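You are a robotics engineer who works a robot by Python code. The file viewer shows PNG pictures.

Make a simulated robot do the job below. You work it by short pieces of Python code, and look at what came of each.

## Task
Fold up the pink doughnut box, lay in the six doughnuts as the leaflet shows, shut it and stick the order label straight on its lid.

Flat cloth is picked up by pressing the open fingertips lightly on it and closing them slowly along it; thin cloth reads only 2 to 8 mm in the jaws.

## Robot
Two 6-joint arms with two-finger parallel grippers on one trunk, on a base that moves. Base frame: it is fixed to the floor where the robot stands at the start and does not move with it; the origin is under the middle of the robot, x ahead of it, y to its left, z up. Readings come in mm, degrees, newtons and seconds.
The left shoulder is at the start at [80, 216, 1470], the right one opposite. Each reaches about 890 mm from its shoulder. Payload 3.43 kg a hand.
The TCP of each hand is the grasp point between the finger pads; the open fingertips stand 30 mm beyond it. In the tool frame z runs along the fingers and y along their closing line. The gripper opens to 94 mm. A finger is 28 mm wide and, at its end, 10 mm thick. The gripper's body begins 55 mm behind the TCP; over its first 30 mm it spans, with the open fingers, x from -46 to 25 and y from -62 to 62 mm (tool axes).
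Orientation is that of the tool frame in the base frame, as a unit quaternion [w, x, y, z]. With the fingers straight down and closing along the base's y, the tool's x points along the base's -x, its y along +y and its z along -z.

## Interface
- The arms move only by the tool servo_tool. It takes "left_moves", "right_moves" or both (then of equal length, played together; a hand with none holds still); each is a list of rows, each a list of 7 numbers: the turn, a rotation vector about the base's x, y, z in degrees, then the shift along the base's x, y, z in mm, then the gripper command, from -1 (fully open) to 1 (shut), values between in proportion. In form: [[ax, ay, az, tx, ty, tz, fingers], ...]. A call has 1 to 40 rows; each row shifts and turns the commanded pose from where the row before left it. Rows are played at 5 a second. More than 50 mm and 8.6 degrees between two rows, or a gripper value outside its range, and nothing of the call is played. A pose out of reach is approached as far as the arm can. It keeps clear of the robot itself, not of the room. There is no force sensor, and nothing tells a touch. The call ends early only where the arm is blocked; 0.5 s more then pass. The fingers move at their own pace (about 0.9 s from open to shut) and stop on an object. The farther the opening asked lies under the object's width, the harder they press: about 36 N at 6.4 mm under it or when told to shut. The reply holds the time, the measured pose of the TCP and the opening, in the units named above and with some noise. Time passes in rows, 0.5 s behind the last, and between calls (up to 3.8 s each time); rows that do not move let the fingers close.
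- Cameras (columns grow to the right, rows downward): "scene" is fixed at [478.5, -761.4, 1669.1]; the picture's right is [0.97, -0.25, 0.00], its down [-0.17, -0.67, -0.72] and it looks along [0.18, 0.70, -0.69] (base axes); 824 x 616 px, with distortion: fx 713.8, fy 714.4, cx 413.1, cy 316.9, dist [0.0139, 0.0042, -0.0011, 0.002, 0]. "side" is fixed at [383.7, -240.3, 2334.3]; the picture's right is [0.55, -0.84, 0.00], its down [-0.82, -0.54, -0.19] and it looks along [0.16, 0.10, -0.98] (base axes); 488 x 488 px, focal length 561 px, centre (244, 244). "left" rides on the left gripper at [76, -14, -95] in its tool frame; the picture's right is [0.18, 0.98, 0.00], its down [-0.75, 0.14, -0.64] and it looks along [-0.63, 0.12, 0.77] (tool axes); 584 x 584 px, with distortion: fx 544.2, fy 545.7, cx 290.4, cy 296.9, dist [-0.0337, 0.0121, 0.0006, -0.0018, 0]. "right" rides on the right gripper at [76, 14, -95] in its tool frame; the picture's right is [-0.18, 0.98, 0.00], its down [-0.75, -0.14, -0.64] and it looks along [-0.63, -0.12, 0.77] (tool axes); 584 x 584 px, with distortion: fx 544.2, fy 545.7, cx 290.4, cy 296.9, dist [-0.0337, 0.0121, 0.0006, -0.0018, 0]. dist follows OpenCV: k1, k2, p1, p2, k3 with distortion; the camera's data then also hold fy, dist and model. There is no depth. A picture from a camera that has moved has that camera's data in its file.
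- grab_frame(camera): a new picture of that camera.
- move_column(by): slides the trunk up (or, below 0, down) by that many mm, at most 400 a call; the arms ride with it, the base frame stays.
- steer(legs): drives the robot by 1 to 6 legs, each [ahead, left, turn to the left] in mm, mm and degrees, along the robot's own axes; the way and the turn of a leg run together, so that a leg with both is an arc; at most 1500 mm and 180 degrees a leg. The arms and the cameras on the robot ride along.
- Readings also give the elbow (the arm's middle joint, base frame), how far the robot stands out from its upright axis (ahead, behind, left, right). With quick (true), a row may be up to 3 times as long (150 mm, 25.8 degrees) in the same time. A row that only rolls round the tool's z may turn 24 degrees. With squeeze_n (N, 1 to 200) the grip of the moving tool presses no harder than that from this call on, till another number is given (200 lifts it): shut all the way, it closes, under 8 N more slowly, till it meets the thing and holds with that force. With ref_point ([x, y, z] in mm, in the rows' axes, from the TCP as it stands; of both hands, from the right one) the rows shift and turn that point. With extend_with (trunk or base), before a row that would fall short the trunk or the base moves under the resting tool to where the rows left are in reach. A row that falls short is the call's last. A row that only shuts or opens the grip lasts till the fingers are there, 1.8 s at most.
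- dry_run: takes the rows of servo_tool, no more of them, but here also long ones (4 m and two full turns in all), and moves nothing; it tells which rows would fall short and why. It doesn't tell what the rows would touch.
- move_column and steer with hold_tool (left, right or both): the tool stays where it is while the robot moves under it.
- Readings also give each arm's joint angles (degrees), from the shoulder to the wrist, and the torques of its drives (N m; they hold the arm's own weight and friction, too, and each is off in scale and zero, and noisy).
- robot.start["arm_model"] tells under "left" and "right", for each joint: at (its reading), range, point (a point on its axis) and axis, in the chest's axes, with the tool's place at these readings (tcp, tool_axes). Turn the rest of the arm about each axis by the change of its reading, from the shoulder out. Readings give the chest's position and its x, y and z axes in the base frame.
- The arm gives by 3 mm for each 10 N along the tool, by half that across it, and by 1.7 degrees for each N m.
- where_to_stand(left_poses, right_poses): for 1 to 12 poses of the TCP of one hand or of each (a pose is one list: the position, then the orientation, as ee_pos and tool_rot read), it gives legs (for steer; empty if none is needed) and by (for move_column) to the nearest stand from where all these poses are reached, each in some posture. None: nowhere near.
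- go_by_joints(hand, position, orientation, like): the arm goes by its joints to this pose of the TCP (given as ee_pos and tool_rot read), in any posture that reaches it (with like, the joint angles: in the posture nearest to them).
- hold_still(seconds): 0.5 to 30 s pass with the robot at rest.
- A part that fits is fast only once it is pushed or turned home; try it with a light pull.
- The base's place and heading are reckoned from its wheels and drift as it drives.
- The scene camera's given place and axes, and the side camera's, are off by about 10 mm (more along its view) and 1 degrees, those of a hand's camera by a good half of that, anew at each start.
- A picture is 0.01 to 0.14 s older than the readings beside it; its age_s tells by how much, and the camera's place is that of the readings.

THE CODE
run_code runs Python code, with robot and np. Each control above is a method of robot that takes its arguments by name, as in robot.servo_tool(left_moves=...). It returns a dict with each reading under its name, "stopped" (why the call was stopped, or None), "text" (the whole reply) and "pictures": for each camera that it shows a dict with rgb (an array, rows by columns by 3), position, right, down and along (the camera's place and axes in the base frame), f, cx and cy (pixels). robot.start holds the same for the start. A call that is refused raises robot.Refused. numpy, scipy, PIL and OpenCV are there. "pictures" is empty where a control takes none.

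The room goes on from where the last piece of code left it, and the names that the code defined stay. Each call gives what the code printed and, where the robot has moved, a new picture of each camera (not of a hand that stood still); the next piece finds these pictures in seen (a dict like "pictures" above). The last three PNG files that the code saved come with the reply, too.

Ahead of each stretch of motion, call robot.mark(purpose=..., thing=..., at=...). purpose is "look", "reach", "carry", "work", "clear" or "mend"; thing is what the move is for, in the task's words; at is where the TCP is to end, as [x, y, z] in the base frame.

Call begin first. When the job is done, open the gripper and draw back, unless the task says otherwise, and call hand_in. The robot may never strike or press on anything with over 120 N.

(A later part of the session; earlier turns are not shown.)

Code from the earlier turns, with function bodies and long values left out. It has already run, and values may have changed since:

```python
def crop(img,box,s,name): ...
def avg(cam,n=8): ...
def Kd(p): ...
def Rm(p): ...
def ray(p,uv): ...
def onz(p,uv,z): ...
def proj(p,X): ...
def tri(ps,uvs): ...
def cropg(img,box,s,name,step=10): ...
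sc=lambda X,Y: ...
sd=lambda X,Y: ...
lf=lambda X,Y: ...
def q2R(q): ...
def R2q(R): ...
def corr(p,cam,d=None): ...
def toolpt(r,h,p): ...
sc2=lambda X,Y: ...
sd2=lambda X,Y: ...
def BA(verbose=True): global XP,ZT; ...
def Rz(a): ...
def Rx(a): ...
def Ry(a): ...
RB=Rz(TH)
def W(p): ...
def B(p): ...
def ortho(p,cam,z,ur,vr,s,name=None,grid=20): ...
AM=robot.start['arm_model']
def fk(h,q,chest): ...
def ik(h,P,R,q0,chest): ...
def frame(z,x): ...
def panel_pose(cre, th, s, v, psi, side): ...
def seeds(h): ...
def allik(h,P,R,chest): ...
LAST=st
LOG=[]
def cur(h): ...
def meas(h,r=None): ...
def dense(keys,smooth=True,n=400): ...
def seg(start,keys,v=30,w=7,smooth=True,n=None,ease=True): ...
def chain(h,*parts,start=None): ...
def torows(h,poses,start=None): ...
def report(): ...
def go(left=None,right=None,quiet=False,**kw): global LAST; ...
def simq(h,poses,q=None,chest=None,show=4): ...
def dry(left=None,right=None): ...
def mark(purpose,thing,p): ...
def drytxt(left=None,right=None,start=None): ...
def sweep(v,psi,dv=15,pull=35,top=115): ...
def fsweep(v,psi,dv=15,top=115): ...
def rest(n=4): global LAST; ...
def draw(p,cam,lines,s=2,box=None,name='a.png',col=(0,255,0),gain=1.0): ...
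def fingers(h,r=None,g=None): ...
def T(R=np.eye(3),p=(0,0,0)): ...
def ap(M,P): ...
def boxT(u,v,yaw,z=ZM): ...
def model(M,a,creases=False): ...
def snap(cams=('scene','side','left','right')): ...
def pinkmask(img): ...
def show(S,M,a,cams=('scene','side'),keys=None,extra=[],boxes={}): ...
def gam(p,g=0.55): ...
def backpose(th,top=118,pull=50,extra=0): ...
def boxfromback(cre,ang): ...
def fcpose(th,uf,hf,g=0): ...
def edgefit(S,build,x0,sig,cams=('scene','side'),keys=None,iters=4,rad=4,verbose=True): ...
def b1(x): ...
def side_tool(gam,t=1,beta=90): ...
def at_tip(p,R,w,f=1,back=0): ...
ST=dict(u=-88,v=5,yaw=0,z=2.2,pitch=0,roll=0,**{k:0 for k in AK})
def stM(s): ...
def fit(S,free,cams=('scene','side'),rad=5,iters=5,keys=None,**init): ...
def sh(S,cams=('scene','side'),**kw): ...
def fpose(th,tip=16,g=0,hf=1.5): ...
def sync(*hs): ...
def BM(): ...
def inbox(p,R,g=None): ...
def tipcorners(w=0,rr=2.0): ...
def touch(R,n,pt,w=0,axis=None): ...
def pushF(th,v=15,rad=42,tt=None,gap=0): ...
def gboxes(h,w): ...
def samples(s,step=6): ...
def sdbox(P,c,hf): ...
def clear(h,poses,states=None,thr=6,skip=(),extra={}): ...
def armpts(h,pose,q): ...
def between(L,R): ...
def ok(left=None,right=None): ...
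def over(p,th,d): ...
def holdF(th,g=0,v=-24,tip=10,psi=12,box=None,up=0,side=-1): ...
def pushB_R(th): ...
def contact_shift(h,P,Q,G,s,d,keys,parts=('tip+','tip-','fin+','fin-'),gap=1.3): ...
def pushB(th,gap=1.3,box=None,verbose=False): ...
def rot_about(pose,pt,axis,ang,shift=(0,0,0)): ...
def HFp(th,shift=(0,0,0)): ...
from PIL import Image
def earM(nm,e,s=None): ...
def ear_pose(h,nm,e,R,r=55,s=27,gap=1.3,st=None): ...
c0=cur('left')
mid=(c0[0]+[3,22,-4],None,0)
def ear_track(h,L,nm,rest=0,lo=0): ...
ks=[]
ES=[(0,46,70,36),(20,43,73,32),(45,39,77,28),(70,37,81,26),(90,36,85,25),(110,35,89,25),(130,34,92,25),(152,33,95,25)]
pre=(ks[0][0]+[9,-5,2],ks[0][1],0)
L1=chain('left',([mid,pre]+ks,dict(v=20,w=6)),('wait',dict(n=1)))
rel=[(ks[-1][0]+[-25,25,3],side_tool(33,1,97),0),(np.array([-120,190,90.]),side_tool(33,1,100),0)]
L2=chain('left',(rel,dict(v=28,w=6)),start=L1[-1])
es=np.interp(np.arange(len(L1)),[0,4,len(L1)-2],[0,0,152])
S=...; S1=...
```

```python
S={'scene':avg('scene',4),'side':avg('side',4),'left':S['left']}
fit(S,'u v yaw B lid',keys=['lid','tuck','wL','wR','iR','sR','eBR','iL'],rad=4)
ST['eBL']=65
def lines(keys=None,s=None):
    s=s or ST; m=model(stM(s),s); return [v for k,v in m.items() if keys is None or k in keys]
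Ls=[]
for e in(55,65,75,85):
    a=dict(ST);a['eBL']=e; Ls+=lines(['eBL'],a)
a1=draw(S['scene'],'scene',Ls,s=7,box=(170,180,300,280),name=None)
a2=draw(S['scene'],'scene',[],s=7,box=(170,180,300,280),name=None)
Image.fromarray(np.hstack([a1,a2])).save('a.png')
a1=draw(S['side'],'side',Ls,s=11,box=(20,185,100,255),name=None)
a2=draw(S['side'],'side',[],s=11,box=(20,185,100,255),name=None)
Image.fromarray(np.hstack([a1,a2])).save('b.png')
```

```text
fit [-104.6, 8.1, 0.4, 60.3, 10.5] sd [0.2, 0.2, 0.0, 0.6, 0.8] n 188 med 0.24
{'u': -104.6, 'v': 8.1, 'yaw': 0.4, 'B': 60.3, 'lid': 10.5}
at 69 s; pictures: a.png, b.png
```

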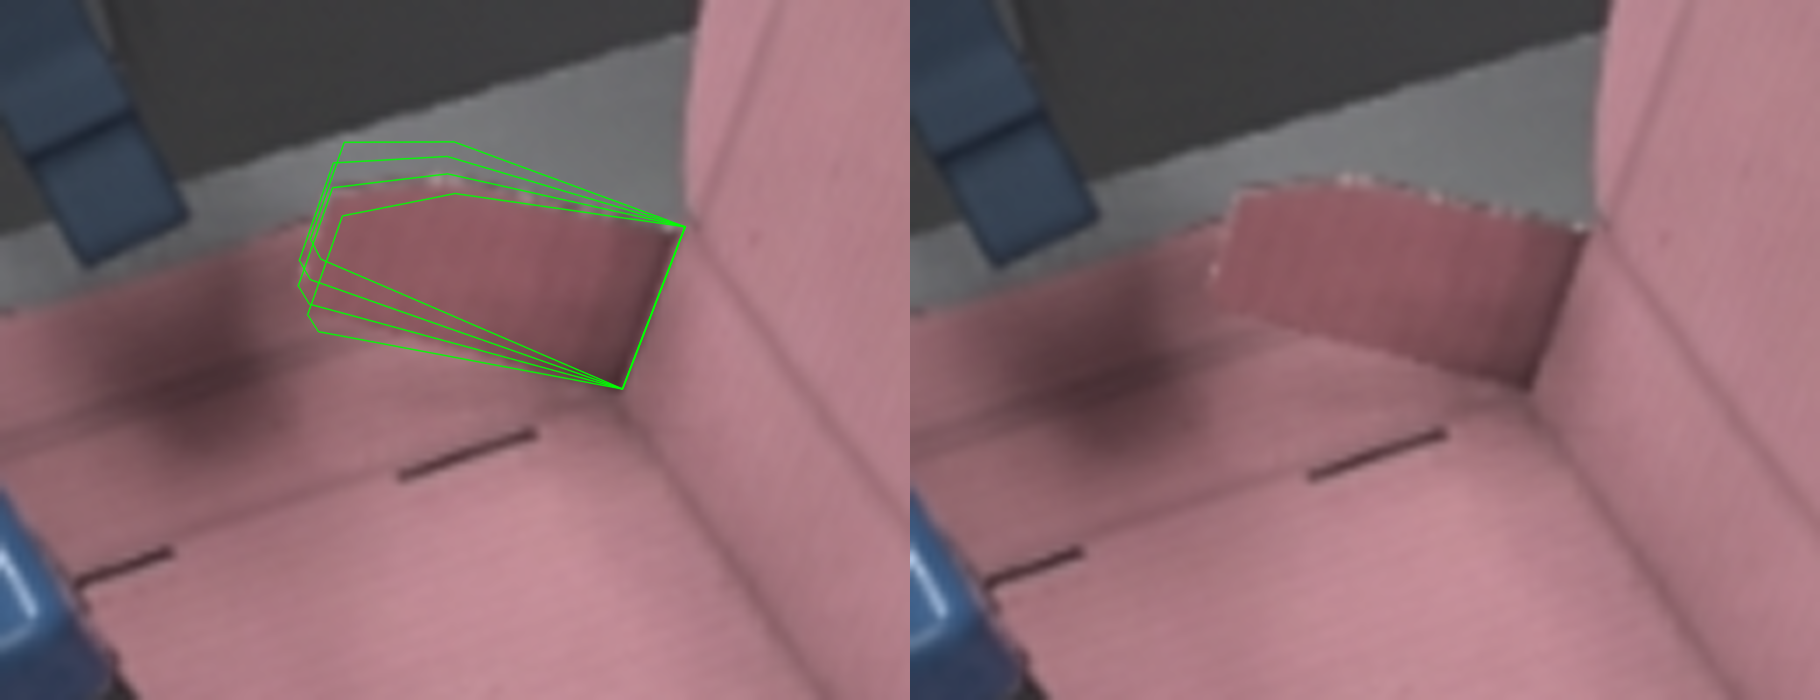

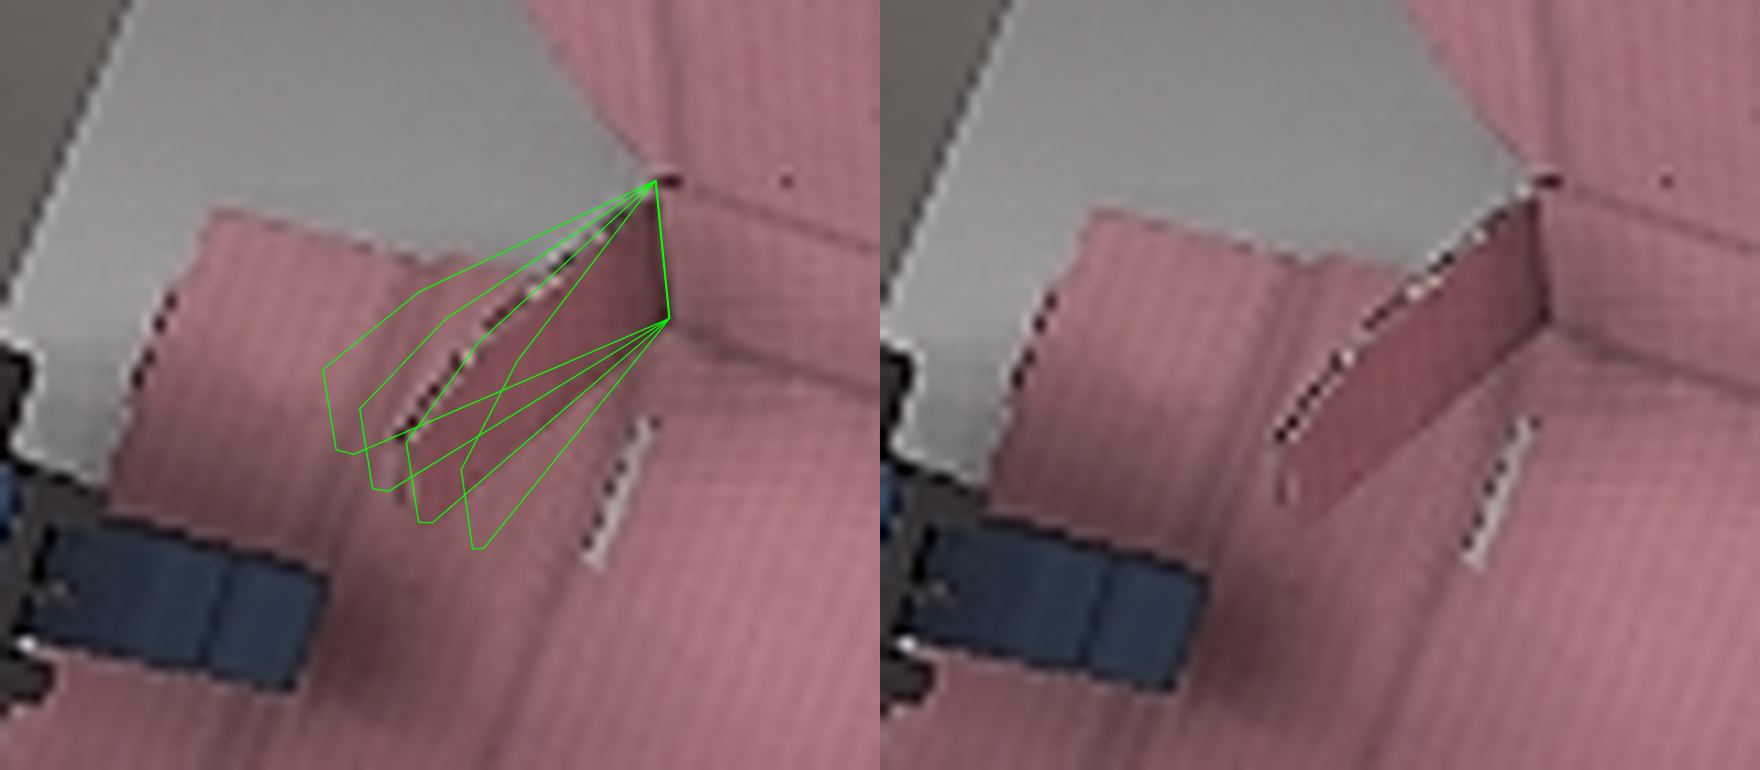

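```python
ST['eBL']=73
fit(S,'u v yaw B lid tuck wL wR eBR',keys=['lid','tuck','wL','wR','iR','sR','eBR','iL'],rad=4,B=66,lid=0)
sh(S)
```

```text
fit [-104.8, 8.0, 0.3, 62.6, -1.7, 5.1, -0.1, 1.0, -1.5] sd [0.2, 0.2, 0.0, 0.6, 0.7, 0.7, 0.6, 0.6, 0.5] n 304 med 0.17
{'u': -104.8, 'v': 8.0, 'yaw': 0.3, 'B': 62.6, 'lid': -1.7, 'tuck': 5.1, 'wL': -0.1, 'wR': 1.0, 'eBR': -1.5}
at 69 s; pictures: a.png, b.png
```

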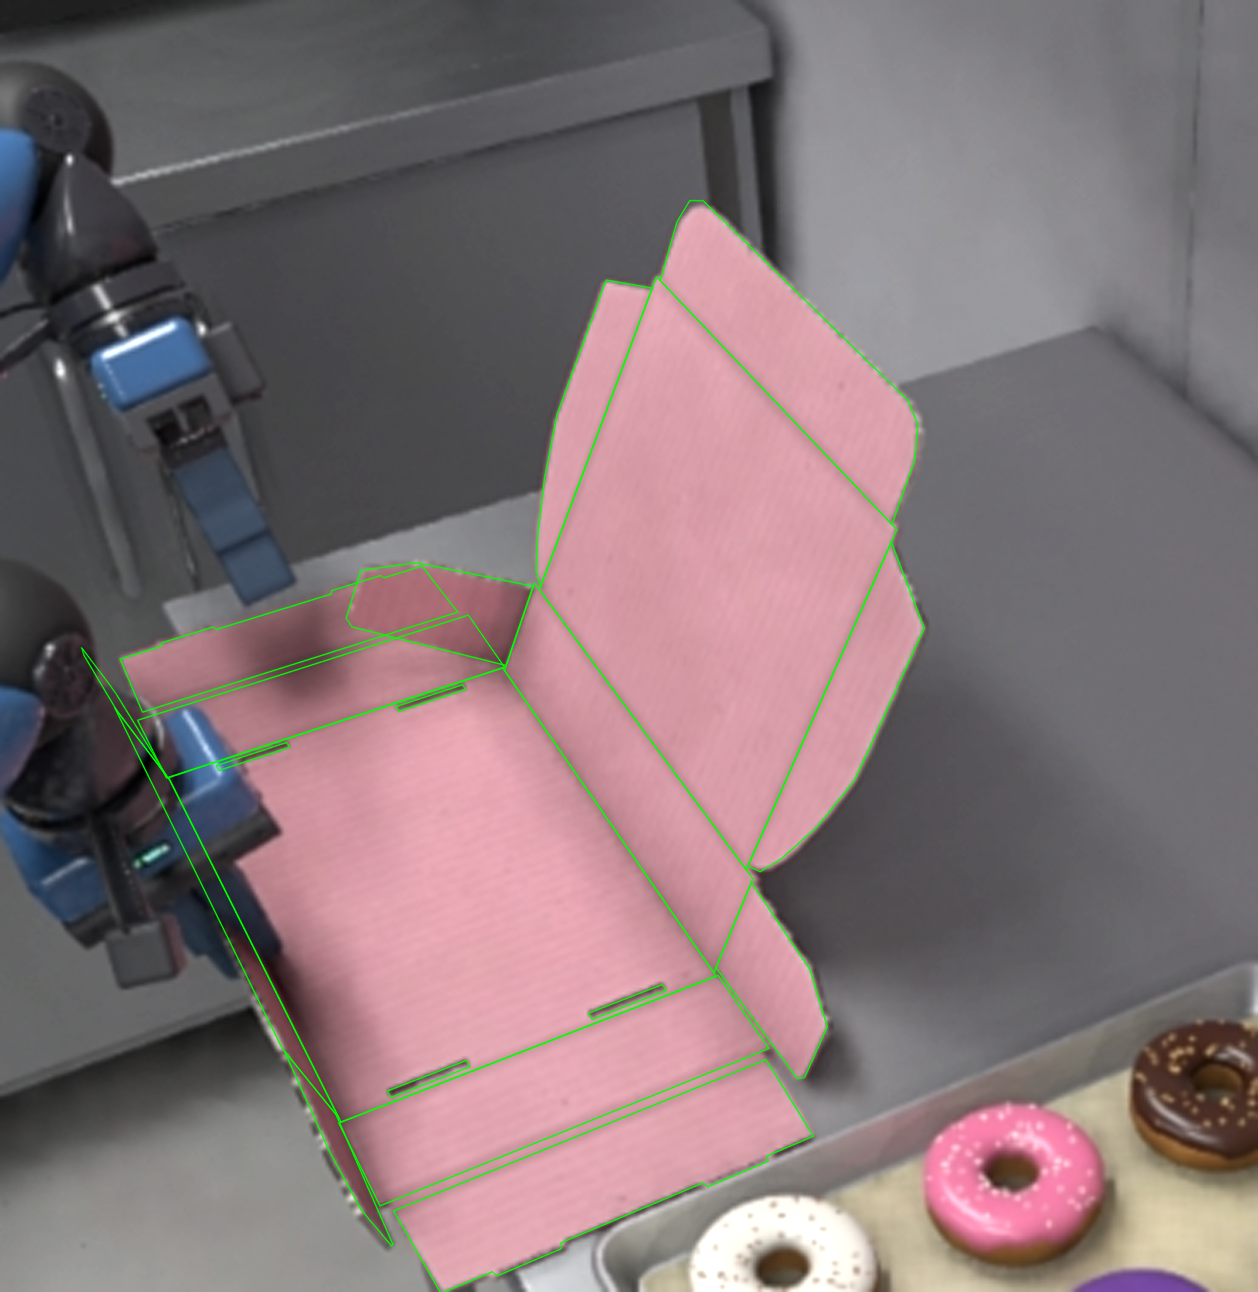

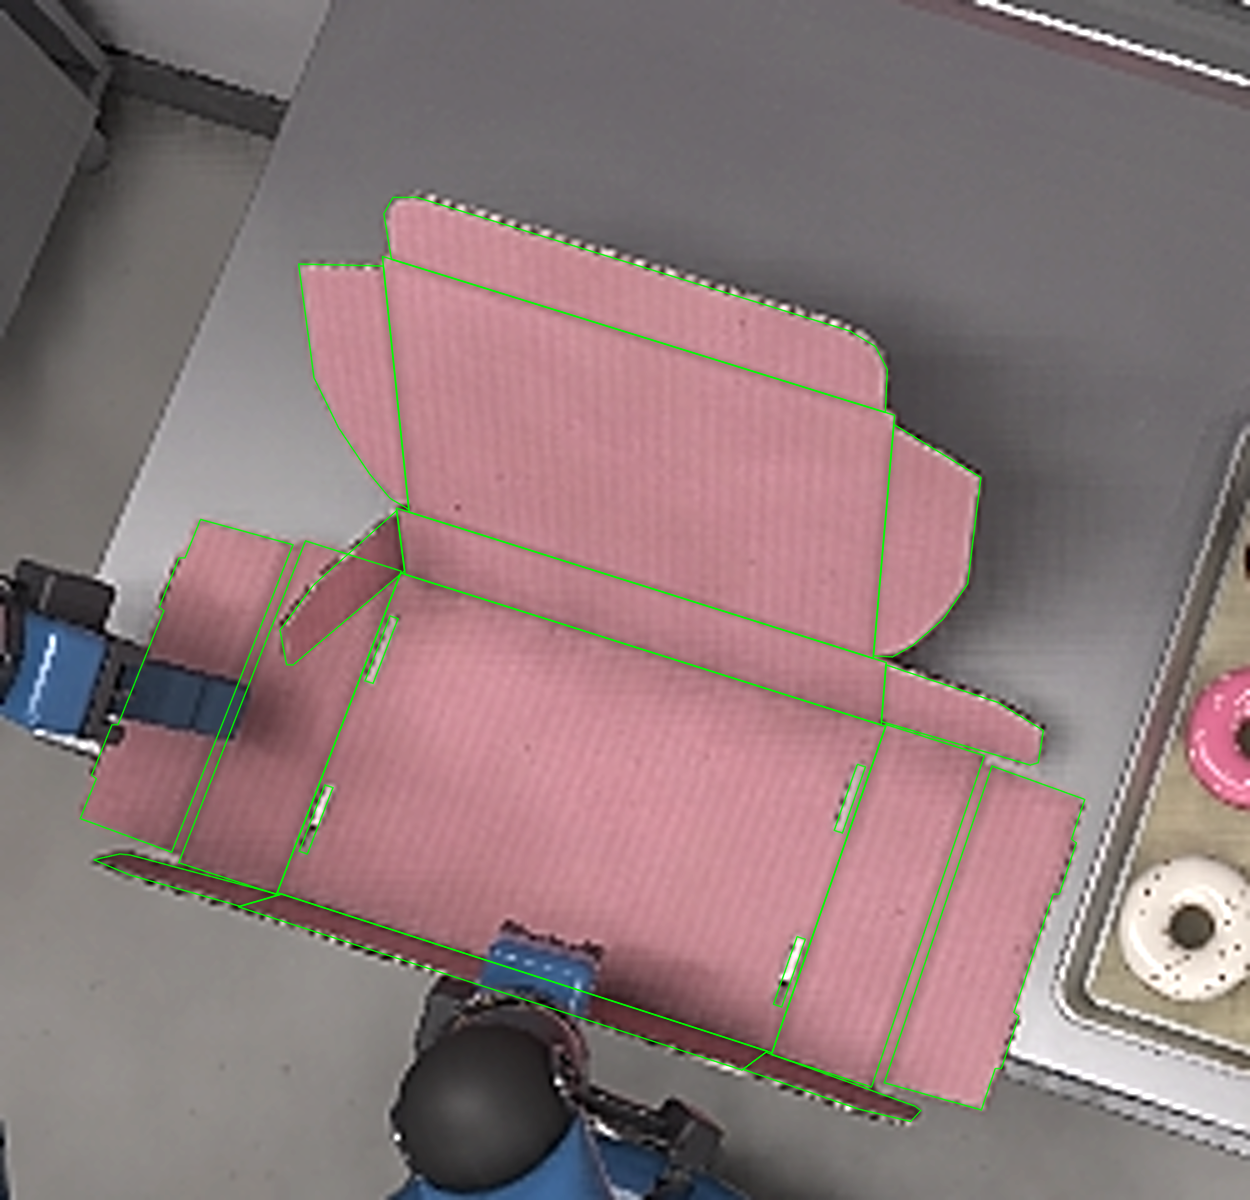

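```python
sv=dict(ST)
fit(S1,'B lid',keys=['lid','tuck','wR','eBR'],rad=3)
Ls=[]
for e in(135,145,155):
    a=dict(ST);a['eBL']=e; Ls+=lines(['eBL'],a)
draw(S1['left'],'left',Ls,s=2,name='b.png')
ST.update(sv)
fit(S,'F eFR eFL',keys=['F','eFR','eFL'],rad=3)
sync('left')
ks=[];ES=[(0,26,104,32),(20,26,104,30),(45,26,104,28),(70,27,103,26),(90,28,102,25),(110,29,101,25),(135,30,100,25),(160,30,100,25)]
for e,gm,be,s_ in ES:
    k,loc=ear_pose('left','eFL',e,side_tool(gm,1,be),s=s_); ks.append(k); print(e,k[0],loc)
c0=cur('left')
over=(np.array([-222,203,90.]),side_tool(27,1,104),0)
pre=(ks[0][0]+[-14,0,10],ks[0][1],0)
L1=chain('left',([over,pre]+ks,dict(v=22,w=6)))
for x in L1: print(x[0])
clear('left',L1[:9]); simq('left',L1); between(L1,[cur('right')])
```

```text
fit [63.6, -1.8] sd [0.4, 0.5] n 135 med 0.18
{'B': 63.6, 'lid': -1.8}
fit [75.2, -1.9, -13.5] sd [0.3, 0.3, 1.4] n 37 med 0.13
{'F': 75.2, 'eFR': -1.9, 'eFL': -13.5}
0 [-223.8  206.1   51.9] [-47.4  54.3   0. ]
20 [-206.6  209.1   54.3] [-30.3  49.6  -0. ]
45 [-183.   203.6   58.5] [-28.5  57.    0. ]
70 [-162.   185.6   61.7] [-27.5  65.1  -0. ]
90 [-152.7  164.4   62.9] [-26.8  41.5  -0. ]
110 [-150.2  148.8   63.3] [-27.   46.7   0. ]
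135 [-154.5  127.4   61.8] [-27.7  53.1  -0. ]
160 [-170.4  107.5   57.6] [-27.3  59.5  -0. ]
[-133.1  192.1   90.1]
[-152.3  194.1   90.1]
[-173.5  196.4   90.1]
[-194.8  199.    90.1]
[-216.  202.   90.]
[-232.1  204.9   79.4]
[-236.8  206.1   59.3]
[-217.9  207.    52.4]
[-197.2  208.    56. ]
[-177.5  200.7   59.4]
[-162.3  186.    61.7]
[-153.3  166.7   62.8]
[-150.3  145.6   63.2]
[-155.5  125.    61.5]
[-165.   112.5   59. ]
[-170.4  107.5   57.6]
left near: {('tip+', 'eFL'): (-4.5, 7), ('tip-', 'eFL'): (-4.5, 7), ('fin+', 'eFL'): (2.6, 7), ('fin-', 'eFL'): (2.5, 7)}
   0 [-133.1  192.1   90.1] [  47.8  -11.     0.   113.5   34.7 -110.   -25.1] 0.0 elbow [-431.6  131.4  226.7]
   4 [-216.  202.   90.] [  60.7  -23.7    0.   124.6   30.2 -110.   -40.5] 0.0 elbow [-482.4   69.5  242.8]
   8 [-197.2  208.    56. ] [  57.7  -21.8    0.   117.6   28.9 -102.8  -40.7] 0.0 elbow [-477.8   81.4  239.3]
   12 [-150.3  145.6   63.2] [ 38.9 -18.5   0.  116.   31.2 -98.8 -21.6] 0.0 elbow [-477.4  116.9  234.2]
   15 [-170.4  107.5   57.6] [ 31.9 -23.1   0.  118.1  31.6 -94.  -16.5] 0.0 elbow [-507.9  117.8  241.7]
left rows 16 worst margin (np.float64(4.7), 3, array([  56.5,  -20.4,    0. ,  122. ,   31.6, -110.3,  -35.5])) err 0.0 max step 5.1
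between hands (74, 15)
at 69 s; pictures: b.png
```

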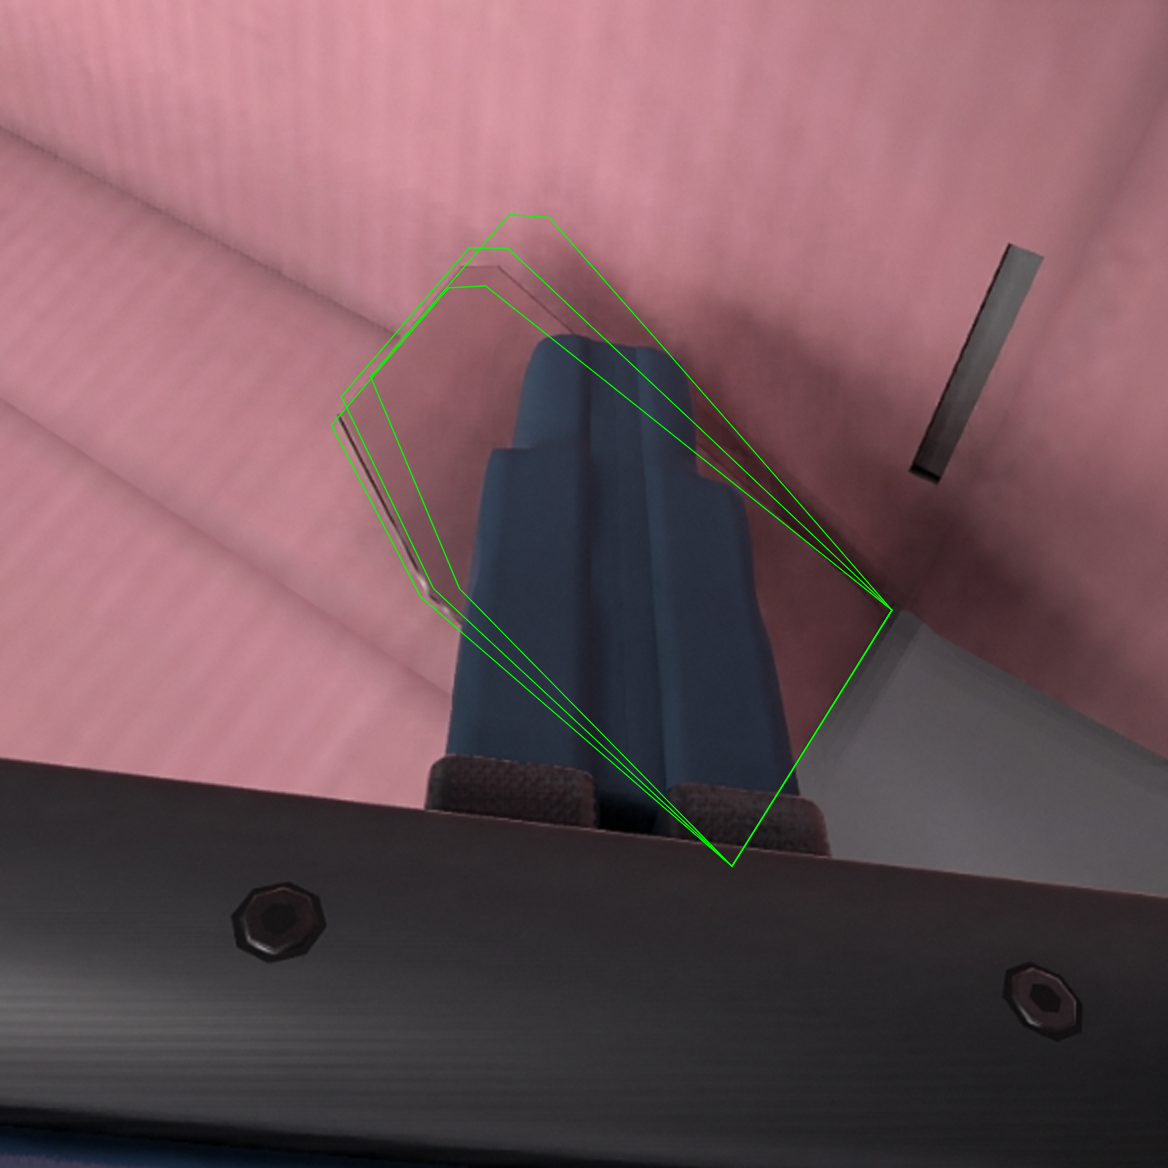

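```python
ST['eFL']=-2
if ok(left=L1):
    mark('work','front-left ear of the doughnut box',L1[-1][0])
    go(left=L1); S1=snap(('scene','side','left'))
    Ls=[]
    for e in(150,160,170):
        a=dict(ST);a['eFL']=e; Ls+=lines(['eFL'],a)
    ST['eFL']=160
    draw(S1['side'],'side',lines(),s=5,box=(0,100,250,340),name='a.png')
    draw(S1['left'],'left',Ls+lines(['F']),s=1.5,name='b.png')
```

```text
left hand would fall short: row 2, 3, 4, 5, 6, 7 (row 2: the arm would meet the robot's body; short by 5.0 mm and 0.0 degrees; no clear posture reaches the last pose from here; it does with the base 0.0 mm ahead and 100.0 to the left; it does with the tool turned by [-12.0, 6.0, -7.0] degrees about the base axes; with extend_with the robot looks for a place from which the rows are in reach)
at 69 s; pictures: scene, side
```

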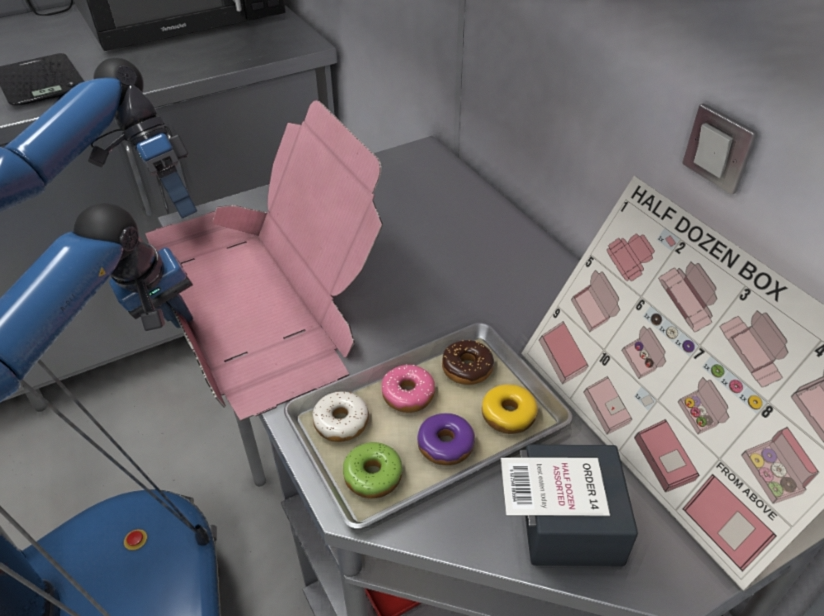

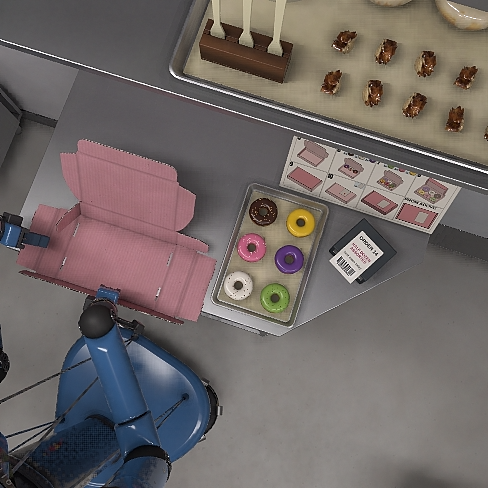

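```python
TA=B([0,0,880])[:2]
def armchk(h,L,q=None):
    q=np.array(LAST[h+'_joint angles'] if q is None else q); ch=np.array(LAST['chest position']); out=[]
    for P,Q,G in L:
        q,e,m=ik(h,W(P),RB@Q,q,ch); el=fk(h,q,ch)[2][2]; out.append((m,np.hypot(el[0]-ch[0],el[1]-ch[1]),el[0],el[1],q[5]))
    return np.array(out)
print(armchk('left',L1).round(0))
for be in(70,76,82,88):
    for gm in(10,15,20,25,30):
        k,loc=ear_pose('left','eFL',-2,side_tool(gm,1,be),s=36,r=58)
        print(be,gm,k[0],loc,armchk('left',[(k[0]+[-8,0,5],k[1],0)])[0])
```

```text
[[   5.  200.   58.  191. -110.]
 [   5.  183.   47.  176. -110.]
 [   5.  163.   37.  158. -110.]
 [   5.  142.   29.  139. -110.]
 [   5.  121.   25.  118. -110.]
 [   6.  106.   26.  103. -109.]
 [  10.  102.   26.   98. -105.]
 [  12.  117.   25.  114. -103.]
 [  12.  134.   27.  131. -103.]
 [  13.  147.   27.  144. -102.]
 [  14.  157.   26.  155. -101.]
 [  15.  163.   22.  161. -100.]
 [  16.  166.   18.  165.  -99.]
 [  18.  165.    7.  164.  -97.]
 [  20.  161.   -6.  160.  -95.]
 [  21.  159.  -12.  158.  -94.]]
70 10 [-223.   201.3   53.8] [-48.   45.7   0. ] [  -6.9  182.5   29.5  179.6 -121.9]
70 15 [-223.2  203.5   53.3] [-48.   45.7   0. ] [  -8.2  183.9   36.7  179.7 -123.2]
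70 20 [-223.4  205.7   52.7] [-47.8  48.6  -0. ] [  -9.6  186.9   43.8  181.2 -124.6]
70 25 [-223.7  207.8   51.9] [-47.6  51.4   0. ] [ -11.1  191.2   50.7  183.9 -126.1]
70 30 [-224.1  209.8   50.9] [-47.6  51.4   0. ] [ -12.5  196.7   57.1  187.7 -127.5]
76 10 [-222.8  201.4   55.3] [-48.   45.7   0. ] [  -2.1  168.3   15.8  167.1 -117.1]
76 15 [-222.9  203.6   54.8] [-48.   45.7   0. ] [  -3.8  169.1   24.7  166.8 -118.8]
76 20 [-223.1  205.8   54.2] [-47.6  51.4   0. ] [  -5.6  172.1   33.5  168.3 -120.6]
76 25 [-223.3  207.9   53.3] [-47.4  54.3   0. ] [  -7.5  176.9   41.9  171.4 -122.5]
76 30 [-223.6  209.9   52.3] [-47.2  57.1   0. ] [  -9.3  183.2   49.7  175.8 -124.3]
82 10 [-223.2  201.5   56.4] [-47.  60.   0.] [   3.2  153.1    2.4  152.6 -111.8]
82 15 [-223.2  203.7   55.9] [-47.  60.   0.] [   1.   153.1   13.4  152.  -114. ]
82 20 [-223.3  205.9   55.3] [-47.  60.   0.] [  -1.3  156.1   24.   153.7 -116.3]
82 25 [-223.5  208.    54.4] [-47.  60.   0.] [  -3.7  161.6   34.   157.4 -118.7]
82 30 [-223.6  210.    53.4] [-47.  60.   0.] [  -6.   168.9   43.2  162.8 -121. ]
88 10 [-224.   201.5   57.1] [-47.  60.   0.] [   9.   136.8   -9.9  136.  -106. ]
88 15 [-224.   203.8   56.6] [-47.  60.   0.] [   6.2  135.8    3.5  135.2 -108.8]
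88 20 [-224.1  205.9   56. ] [-47.  60.   0.] [   3.3  138.9   16.2  137.5 -111.7]
88 25 [-224.1  208.    55.1] [-47.  60.   0.] [   0.3  145.4   27.8  142.2 -114.7]
88 30 [-224.2  210.    54. ] [-47.  60.   0.] [  -2.6  154.2   38.2  148.9 -117.6]
at 69 s; pictures: none, as the robot has not moved
```

```python
for be in(76,80,84):
    for gm in(-10,-5,0,5,10):
        k,loc=ear_pose('left','eFL',-2,side_tool(gm,1,be),s=38,r=45)
        print(be,gm,k[0],loc,armchk('left',[(k[0]+[-5,0,8],k[1],0)])[0])
pts=fk('right',np.array(LAST['right_joint angles']),np.array(LAST['chest position']))[2]
print(np.round(pts,0)); print([np.linalg.norm(np.array(pts[i+1])-pts[i]).round() for i in range(len(pts)-1)])
print({k:v for k,v in LAST.items() if 'stand' in k or 'out' in k})
```

```text
76 -10 [-222.1  179.4   57.5] [-49.5  22.9  -0. ] [   0.1  193.5  -10.1  192.8 -114.9]
76 -5 [-222.1  181.7   57.8] [-49.3  25.7   0. ] [  -0.   185.9   -6.6  185.3 -115. ]
76 0 [-222.1  183.9   57.9] [-49.1  28.6   0. ] [  -0.6  179.4   -1.5  178.9 -115.6]
76 5 [-222.1  186.2   57.8] [-49.1  28.6   0. ] [  -1.5  174.4    5.1  173.8 -116.5]
76 10 [-222.2  188.4   57.5] [-48.9  31.4   0. ] [  -2.7  171.4   12.7  170.4 -117.7]
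80 -10 [-222.4  179.5   58.3] [-47.6  51.4   0. ] [   4.1  191.5  -23.8  189.5 -110.9]
80 -5 [-222.4  181.7   58.6] [-47.6  51.4   0. ] [   4.   181.9  -19.9  180.3 -111. ]
80 0 [-222.4  184.    58.7] [-47.4  54.3   0. ] [   3.4  173.2  -14.   172.2 -111.6]
80 5 [-222.4  186.2   58.6] [-47.  60.   0.] [   2.3  166.4   -6.3  165.8 -112.7]
80 10 [-222.5  188.5   58.3] [-47.  60.   0.] [   0.9  162.     2.6  161.5 -114.1]
84 -10 [-223.   179.5   58.8] [-47.6  51.4   0. ] [   8.4  190.6  -38.1  186.2 -106.6]
84 -5 [-222.9  181.8   59.1] [-47.6  51.4   0. ] [   8.4  178.5  -33.7  174.8 -106.6]
84 0 [-223.   184.    59.2] [-47.4  54.3   0. ] [   7.7  167.4  -26.8  164.8 -107.3]
84 5 [-223.   186.3   59.1] [-47.4  54.3   0. ] [   6.5  158.4  -17.7  156.9 -108.5]
84 10 [-223.1  188.5   58.8] [-47.  60.   0.] [   4.7  152.3   -7.2  151.6 -110.3]
[[  80. -216. 1572.]
 [  80. -216. 1470.]
 [  87. -207. 1105.]
 [ 149. -121. 1083.]
 [ 275.   52. 1113.]
 [ 288.   71. 1047.]]
[np.float64(102.0), np.float64(364.0), np.float64(108.0), np.float64(216.0), np.float64(70.0)]
{"left joints allow a turn about the tool's z of": [140.0, -190.0], 'stands out': [371.0, 332.0, 496.0, 313.0]}
at 69 s; pictures: none, as the robot has not moved
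```

```python
ks=[];ES=[(-2,2,80,36,47),(20,5,82,32,50),(45,10,84,28,53),(70,15,86,26,55),(90,19,88,25,55),(110,21,89,25,55),(135,23,89,25,55),(160,24,88,25,55)]
for e,gm,be,s_,r_ in ES:
    k,loc=ear_pose('left','eFL',e,side_tool(gm,1,be),s=s_,r=r_); ks.append(k); print(e,k[0],loc)
o1=(np.array([-175,187,90.]),side_tool(15,1,88),0)
over=(np.array([-227,184,90.]),side_tool(1,1,80),0)
pre=(ks[0][0]+[-9,0,9],side_tool(1,1,80),0)
L1=chain('left',([o1,over,pre]+ks,dict(v=22,w=7)))
A=armchk('left',L1)
for x,a in zip(L1,A): print(x[0],a)
clear('left',L1[:8]); between(L1,[cur('right')]); print(ok(left=L1))
```

```text
-2 [-222.8  186.8   56.5] [-47.  60.   0.]
20 [-207.9  198.5   56.6] [-48.1  42.9  -0. ]
45 [-181.2  200.6   59.6] [-47.  60.  -0.]
70 [-156.3  184.3   63.9] [-42.2  70.   -0. ]
90 [-147.1  160.7   65. ] [-25.   53.2  -0. ]
110 [-145.4  145.7   65.2] [-28.2  46.2   0. ]
135 [-150.3  124.5   63.5] [-28.9  53.5   0. ]
160 [-165.9  105.    59.1] [-29.3  60.8  -0. ]
[-130.   190.3   90.1] [   4.6  204.6   60.   195.1 -110.4]
[-144.5  189.1   90. ] [   3.5  195.6   50.7  188.4 -111.5]
[-161.4  187.9   90. ] [   2.3  187.    39.6  182.3 -112.7]
[-179.7  186.7   90. ] [   1.1  179.9   26.8  177.4 -113.9]
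[-200.8  185.3   90. ] [   0.3  172.9   10.8  172.  -114.7]
[-221.3  184.1   90. ] [  -0.6  171.1   -5.4  170.5 -115.6]
[-230.5  185.7   78.1] [   1.3  170.4  -13.7  169.3 -113.7]
[-227.4  186.8   58.7] [   4.6  169.9  -11.4  169.  -110.4]
[-211.   196.9   56.6] [   5.   170.7    5.4  170.1 -110. ]
[-190.5  200.3   58.2] [   4.5  179.2   23.6  177.2 -110.5]
[-170.3  197.    61.4] [   4.   190.6   38.5  186.2 -111. ]
[-155.3  182.7   64. ] [   4.4  197.6   45.1  191.9 -110.6]
[-147.6  163.2   64.9] [   6.1  197.8   43.6  192.5 -108.9]
[-145.6  142.3   65.2] [   8.1  195.3   37.9  191.1 -106.9]
[-151.3  122.2   63.2] [   9.8  191.7   28.8  189.1 -105.2]
[-160.6  109.8   60.6] [  10.8  188.3   19.4  186.8 -104.2]
[-165.9  105.    59.1] [  11.3  186.5   14.3  185.4 -103.7]
left near: {}
between hands (67, 16)
left hand would fall short: row 4, 5, 6, 7 (row 4: the arm would meet the robot's body; short by 5.0 mm and 2.0 degrees; another posture of the arm reaches the last pose; with extend_with the robot looks for a place from which the rows are in reach)
False
at 69 s; pictures: scene, side
```

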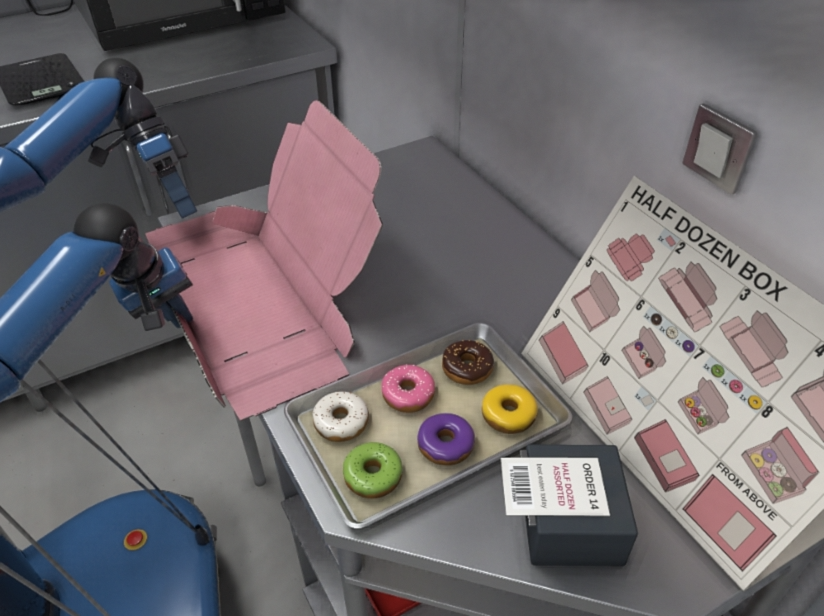

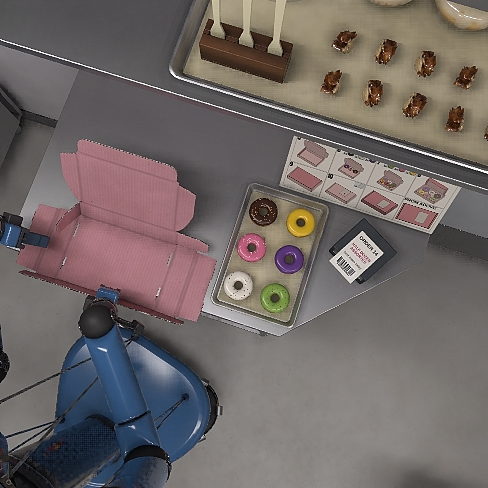

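```python
simq('left',L1,show=1)
print(AM['left']['range'])
print(np.round(fk('left',np.array(LAST['left_joint angles']),np.array(LAST['chest position']))[2]))
print(LAST['text'])
```

```text
0 [-130.   190.3   90.1] [  45.1  -10.3    0.   114.    31.7 -110.4  -22.3] 0.0 elbow [-428.6  134.9  226.4]
   1 [-144.5  189.1   90. ] [  42.5  -12.1    0.   117.3   25.9 -111.5  -20.2] 0.0 elbow [-439.3  130.9  227.4]
   2 [-161.4  187.9   90. ] [  39.2  -14.     0.   120.5   19.5 -112.7  -17.8] 0.0 elbow [-451.7  127.9  229. ]
   3 [-179.7  186.7   90. ] [  35.4  -16.1    0.   123.2   13.  -113.9  -15.4] 0.0 elbow [-465.2  126.5  231.1]
   4 [-200.8  185.3   90. ] [  32.   -18.7    0.   125.7    7.4 -114.7  -14. ] 0.0 elbow [-482.1  125.5  234.5]
   5 [-221.3  184.1   90. ] [  27.6  -21.1    0.   127.5    1.5 -115.6  -11.7] 0.0 elbow [-498.2  128.3  238.2]
   6 [-230.5  185.7   78.1] [  26.1  -22.4    0.   126.2   -1.  -113.7  -11.1] 0.0 elbow [-506.5  129.3  240.5]
   7 [-227.4  186.8   58.7] [  26.8  -22.1    0.   122.5   -0.4 -110.4  -11.4] 0.0 elbow [-504.4  128.4  239.9]
   8 [-211.   196.9   56.6] [  31.2  -19.6    0.   120.4    2.1 -110.   -14.8] 0.0 elbow [-487.8  125.1  235.8]
   9 [-190.5  200.3   58.2] [  34.   -16.6    0.   118.2    6.1 -110.5  -16.3] 0.0 elbow [-468.4  127.1  231.7]
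   10 [-170.3  197.    61.4] [  35.   -13.8    0.   116.2   10.2 -111.   -15.9] 0.0 elbow [-451.7  131.9  228.8]
   11 [-155.3  182.7   64. ] [  33.8  -12.4    0.   115.1   14.3 -110.6  -13.6] 0.0 elbow [-443.8  135.7  227.7]
   12 [-147.6  163.2   64.9] [  32.   -12.6    0.   114.8   18.2 -108.9  -11.2] 0.0 elbow [-445.1  136.6  227.8]
   13 [-145.6  142.3   65.2] [  29.8  -13.5    0.   115.    21.4 -106.9   -8.7] 0.0 elbow [-451.   136.8  228.5]
   14 [-151.3  122.2   63.2] [  27.   -14.9    0.   115.4   23.3 -105.2   -6. ] 0.0 elbow [-460.3  137.2  229.8]
   15 [-160.6  109.8   60.6] [  25.1  -16.4    0.   116.    23.9 -104.2   -4.2] 0.0 elbow [-469.9  137.5  231.4]
   16 [-165.9  105.    59.1] [  24.4  -17.2    0.   116.3   24.1 -103.7   -3.5] 0.0 elbow [-475.2  137.5  232.5]
left rows 17 worst margin (np.float64(-0.6), 5, array([  27.6,  -21.1,    0. ,  127.5,    1.5, -115.6,  -11.7])) err 0.0 max step 6.5
[[-107.0, 107.0], [-66.0, 124.0], [0.0, 0.0], [2.0, 147.0], [-164.0, 164.0], [-115.0, 115.0], [-172.0, 172.0]]
[[  80.  215. 1572.]
 [  80.  215. 1470.]
 [  65.  200. 1106.]
 [ 139.  277. 1092.]
 [ 284.  430. 1140.]
 [ 304.  396. 1082.]]
t: 68.6
left_ee_pos: [341.7, 329.8, 970.1]
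left_tool_rot: [0.118, -0.106, 0.949, -0.272]
left_gripper_width: 0.2
left_joint angles: [46.5, -9.2, 0.0, 111.9, 35.4, -110.0, -23.6]
left_joint torques: [0.19, 6.2, -0.93, 5.88, 0.48, -0.13, -0.15]
left_elbow: [65.1, 198.5, 1107.5]
right_ee_pos: [314.2, 109.1, 921.2]
right_tool_rot: [-0.171, 0.793, -0.585, -0.003]
right_gripper_width: 6.8
right_joint angles: [-54.0, -4.0, 0.0, 102.0, 0.1, -78.4, -53.2]
right_joint torques: [-1.26, 7.41, -0.44, 5.5, 0.15, 0.42, 0.12]
right_elbow: [85.3, -204.9, 1106.6]
left joints allow a turn about the tool's z of: [140.0, -190.0]
trunk travel left (down, up): [-801.0, 39.0]
robot x, y, heading: [-0.1, 0.7, 0.1]
stands out: [371.0, 332.0, 496.0, 313.0]
chest position: [0.0, -0.5, 1469.4]
chest axes: [[1.0, 0.0, 0.0], [0.0, 1.0, 0.0], [0.0, 0.0, 1.0]]
at 69 s; pictures: none, as the robot has not moved
```

```python
SA={'scene':avg('scene',3),'side':avg('side',3),'left':avg('left',1),'right':avg('right',1)}; LA=dict(LAST)
mark('reach','front-left ear of the doughnut box',[-218,217,90])
r=robot.steer(legs=[[-100,0,0]],hold_tool='right'); LAST=r; LOG.append(r)
print(r['text'])
sync('left'); report()
```

```text
t: 71.0
left_ee_pos: [243.0, 330.1, 972.0]
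left_tool_rot: [0.118, -0.105, 0.949, -0.272]
left_gripper_width: 0.2
left_joint angles: [46.5, -9.2, 0.0, 111.9, 35.3, -110.0, -23.6]
left_joint torques: [-0.1, 6.5, -0.9, 5.95, 0.58, -0.07, -0.12]
left_elbow: [-31.5, 199.5, 1105.5]
right_ee_pos: [317.5, 109.1, 920.6]
right_tool_rot: [-0.173, 0.793, -0.584, -0.001]
right_gripper_width: 6.8
right_joint angles: [-42.2, 6.6, 0.0, 89.9, 4.3, -77.1, -65.4]
right_joint torques: [-1.45, 10.14, -0.35, 4.85, 0.2, 0.13, 0.23]
right_elbow: [40.1, -161.2, 1113.3]
trunk travel left (down, up): [-801.0, 39.0]
robot x, y, heading: [-98.3, -0.7, -0.2]
stands out: [456.0, 377.0, 496.0, 314.0]
chest position: [-98.1, 1.3, 1469.6]
chest axes: [[1.0, -0.0009, 0.0008], [0.0009, 1.0, 0.0], [-0.0008, 0.0, 1.0]]
left at [-216.6  217.2   92. ] err [0. 0. 0.] rot err [0. 0. 0.] g 0.2 q [46.5, -9.2, 0.0, 111.9, 35.3, -110.0, -23.6] tq [-0.1, 6.5, -0.9, 5.95, 0.58, -0.07, -0.12]
right at [-202.6  -15.6   40.6] err [ 3.9  1.6 -0.3] rot err [ 0.1 -1.  -0.3] g 6.8 q [-42.2, 6.6, 0.0, 89.9, 4.3, -77.1, -65.4] tq [-1.45, 10.14, -0.35, 4.85, 0.2, 0.13, 0.23]
t 71.0 chest [-98.1, 1.3, 1469.6] stopped None
at 71 s; pictures: scene, left, side
```

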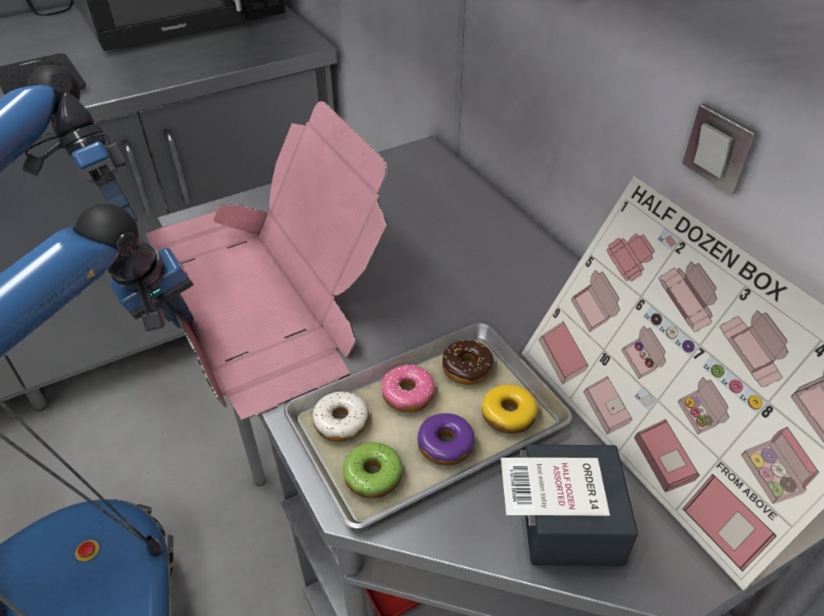

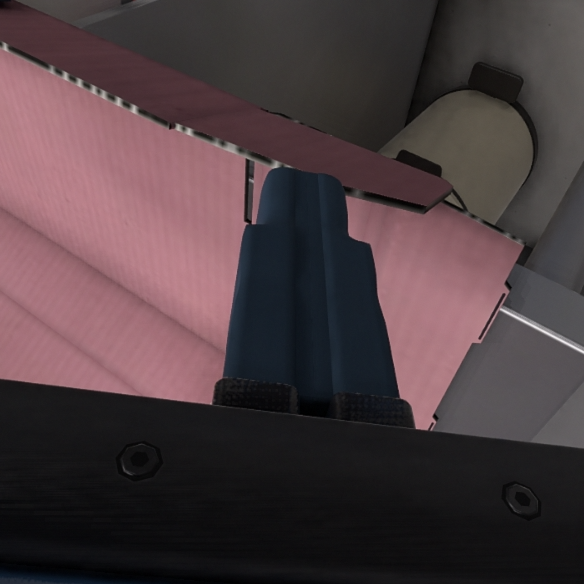

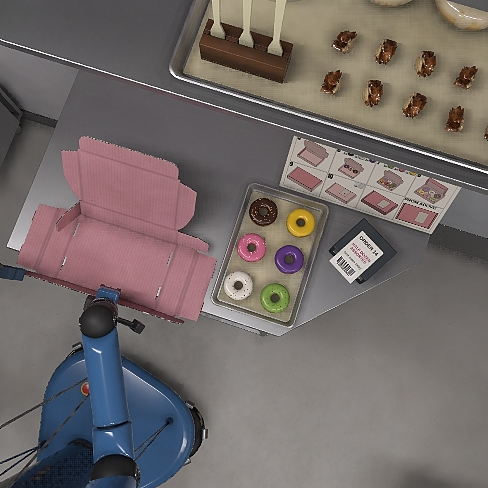

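```python
S={'scene':avg('scene',3),'side':avg('side',3),'left':avg('left',2),'right':avg('right',2)}
fit(S,'u v yaw B lid F',keys=['lid','tuck','wL','wR','iR','sR','eBR','iL','sL','eFR'],rad=5,B=59)
fit(S,'eBL',keys=['eBL'],rad=2,cams=('scene',))
a1=draw(S['left'],'left',lines(),s=1.4,name=None); a2=draw(S['right'],'right',lines(),s=1.4,name=None)
Image.fromarray(np.hstack([a1,a2])).save('hands.png')
sh(S)
```

```text
fit [-103.6, 7.9, 0.5, 60.8, -1.9, 74.8] sd [0.2, 0.1, 0.0, 0.4, 0.4, 0.4] n 333 med 0.17
{'u': -103.6, 'v': 7.9, 'yaw': 0.5, 'B': 60.8, 'lid': -1.9, 'F': 74.8}
fit [73.4] sd [0.8] n 12 med 0.13
{'eBL': 73.4}
at 71 s; pictures: hands.png, a.png, b.png
```

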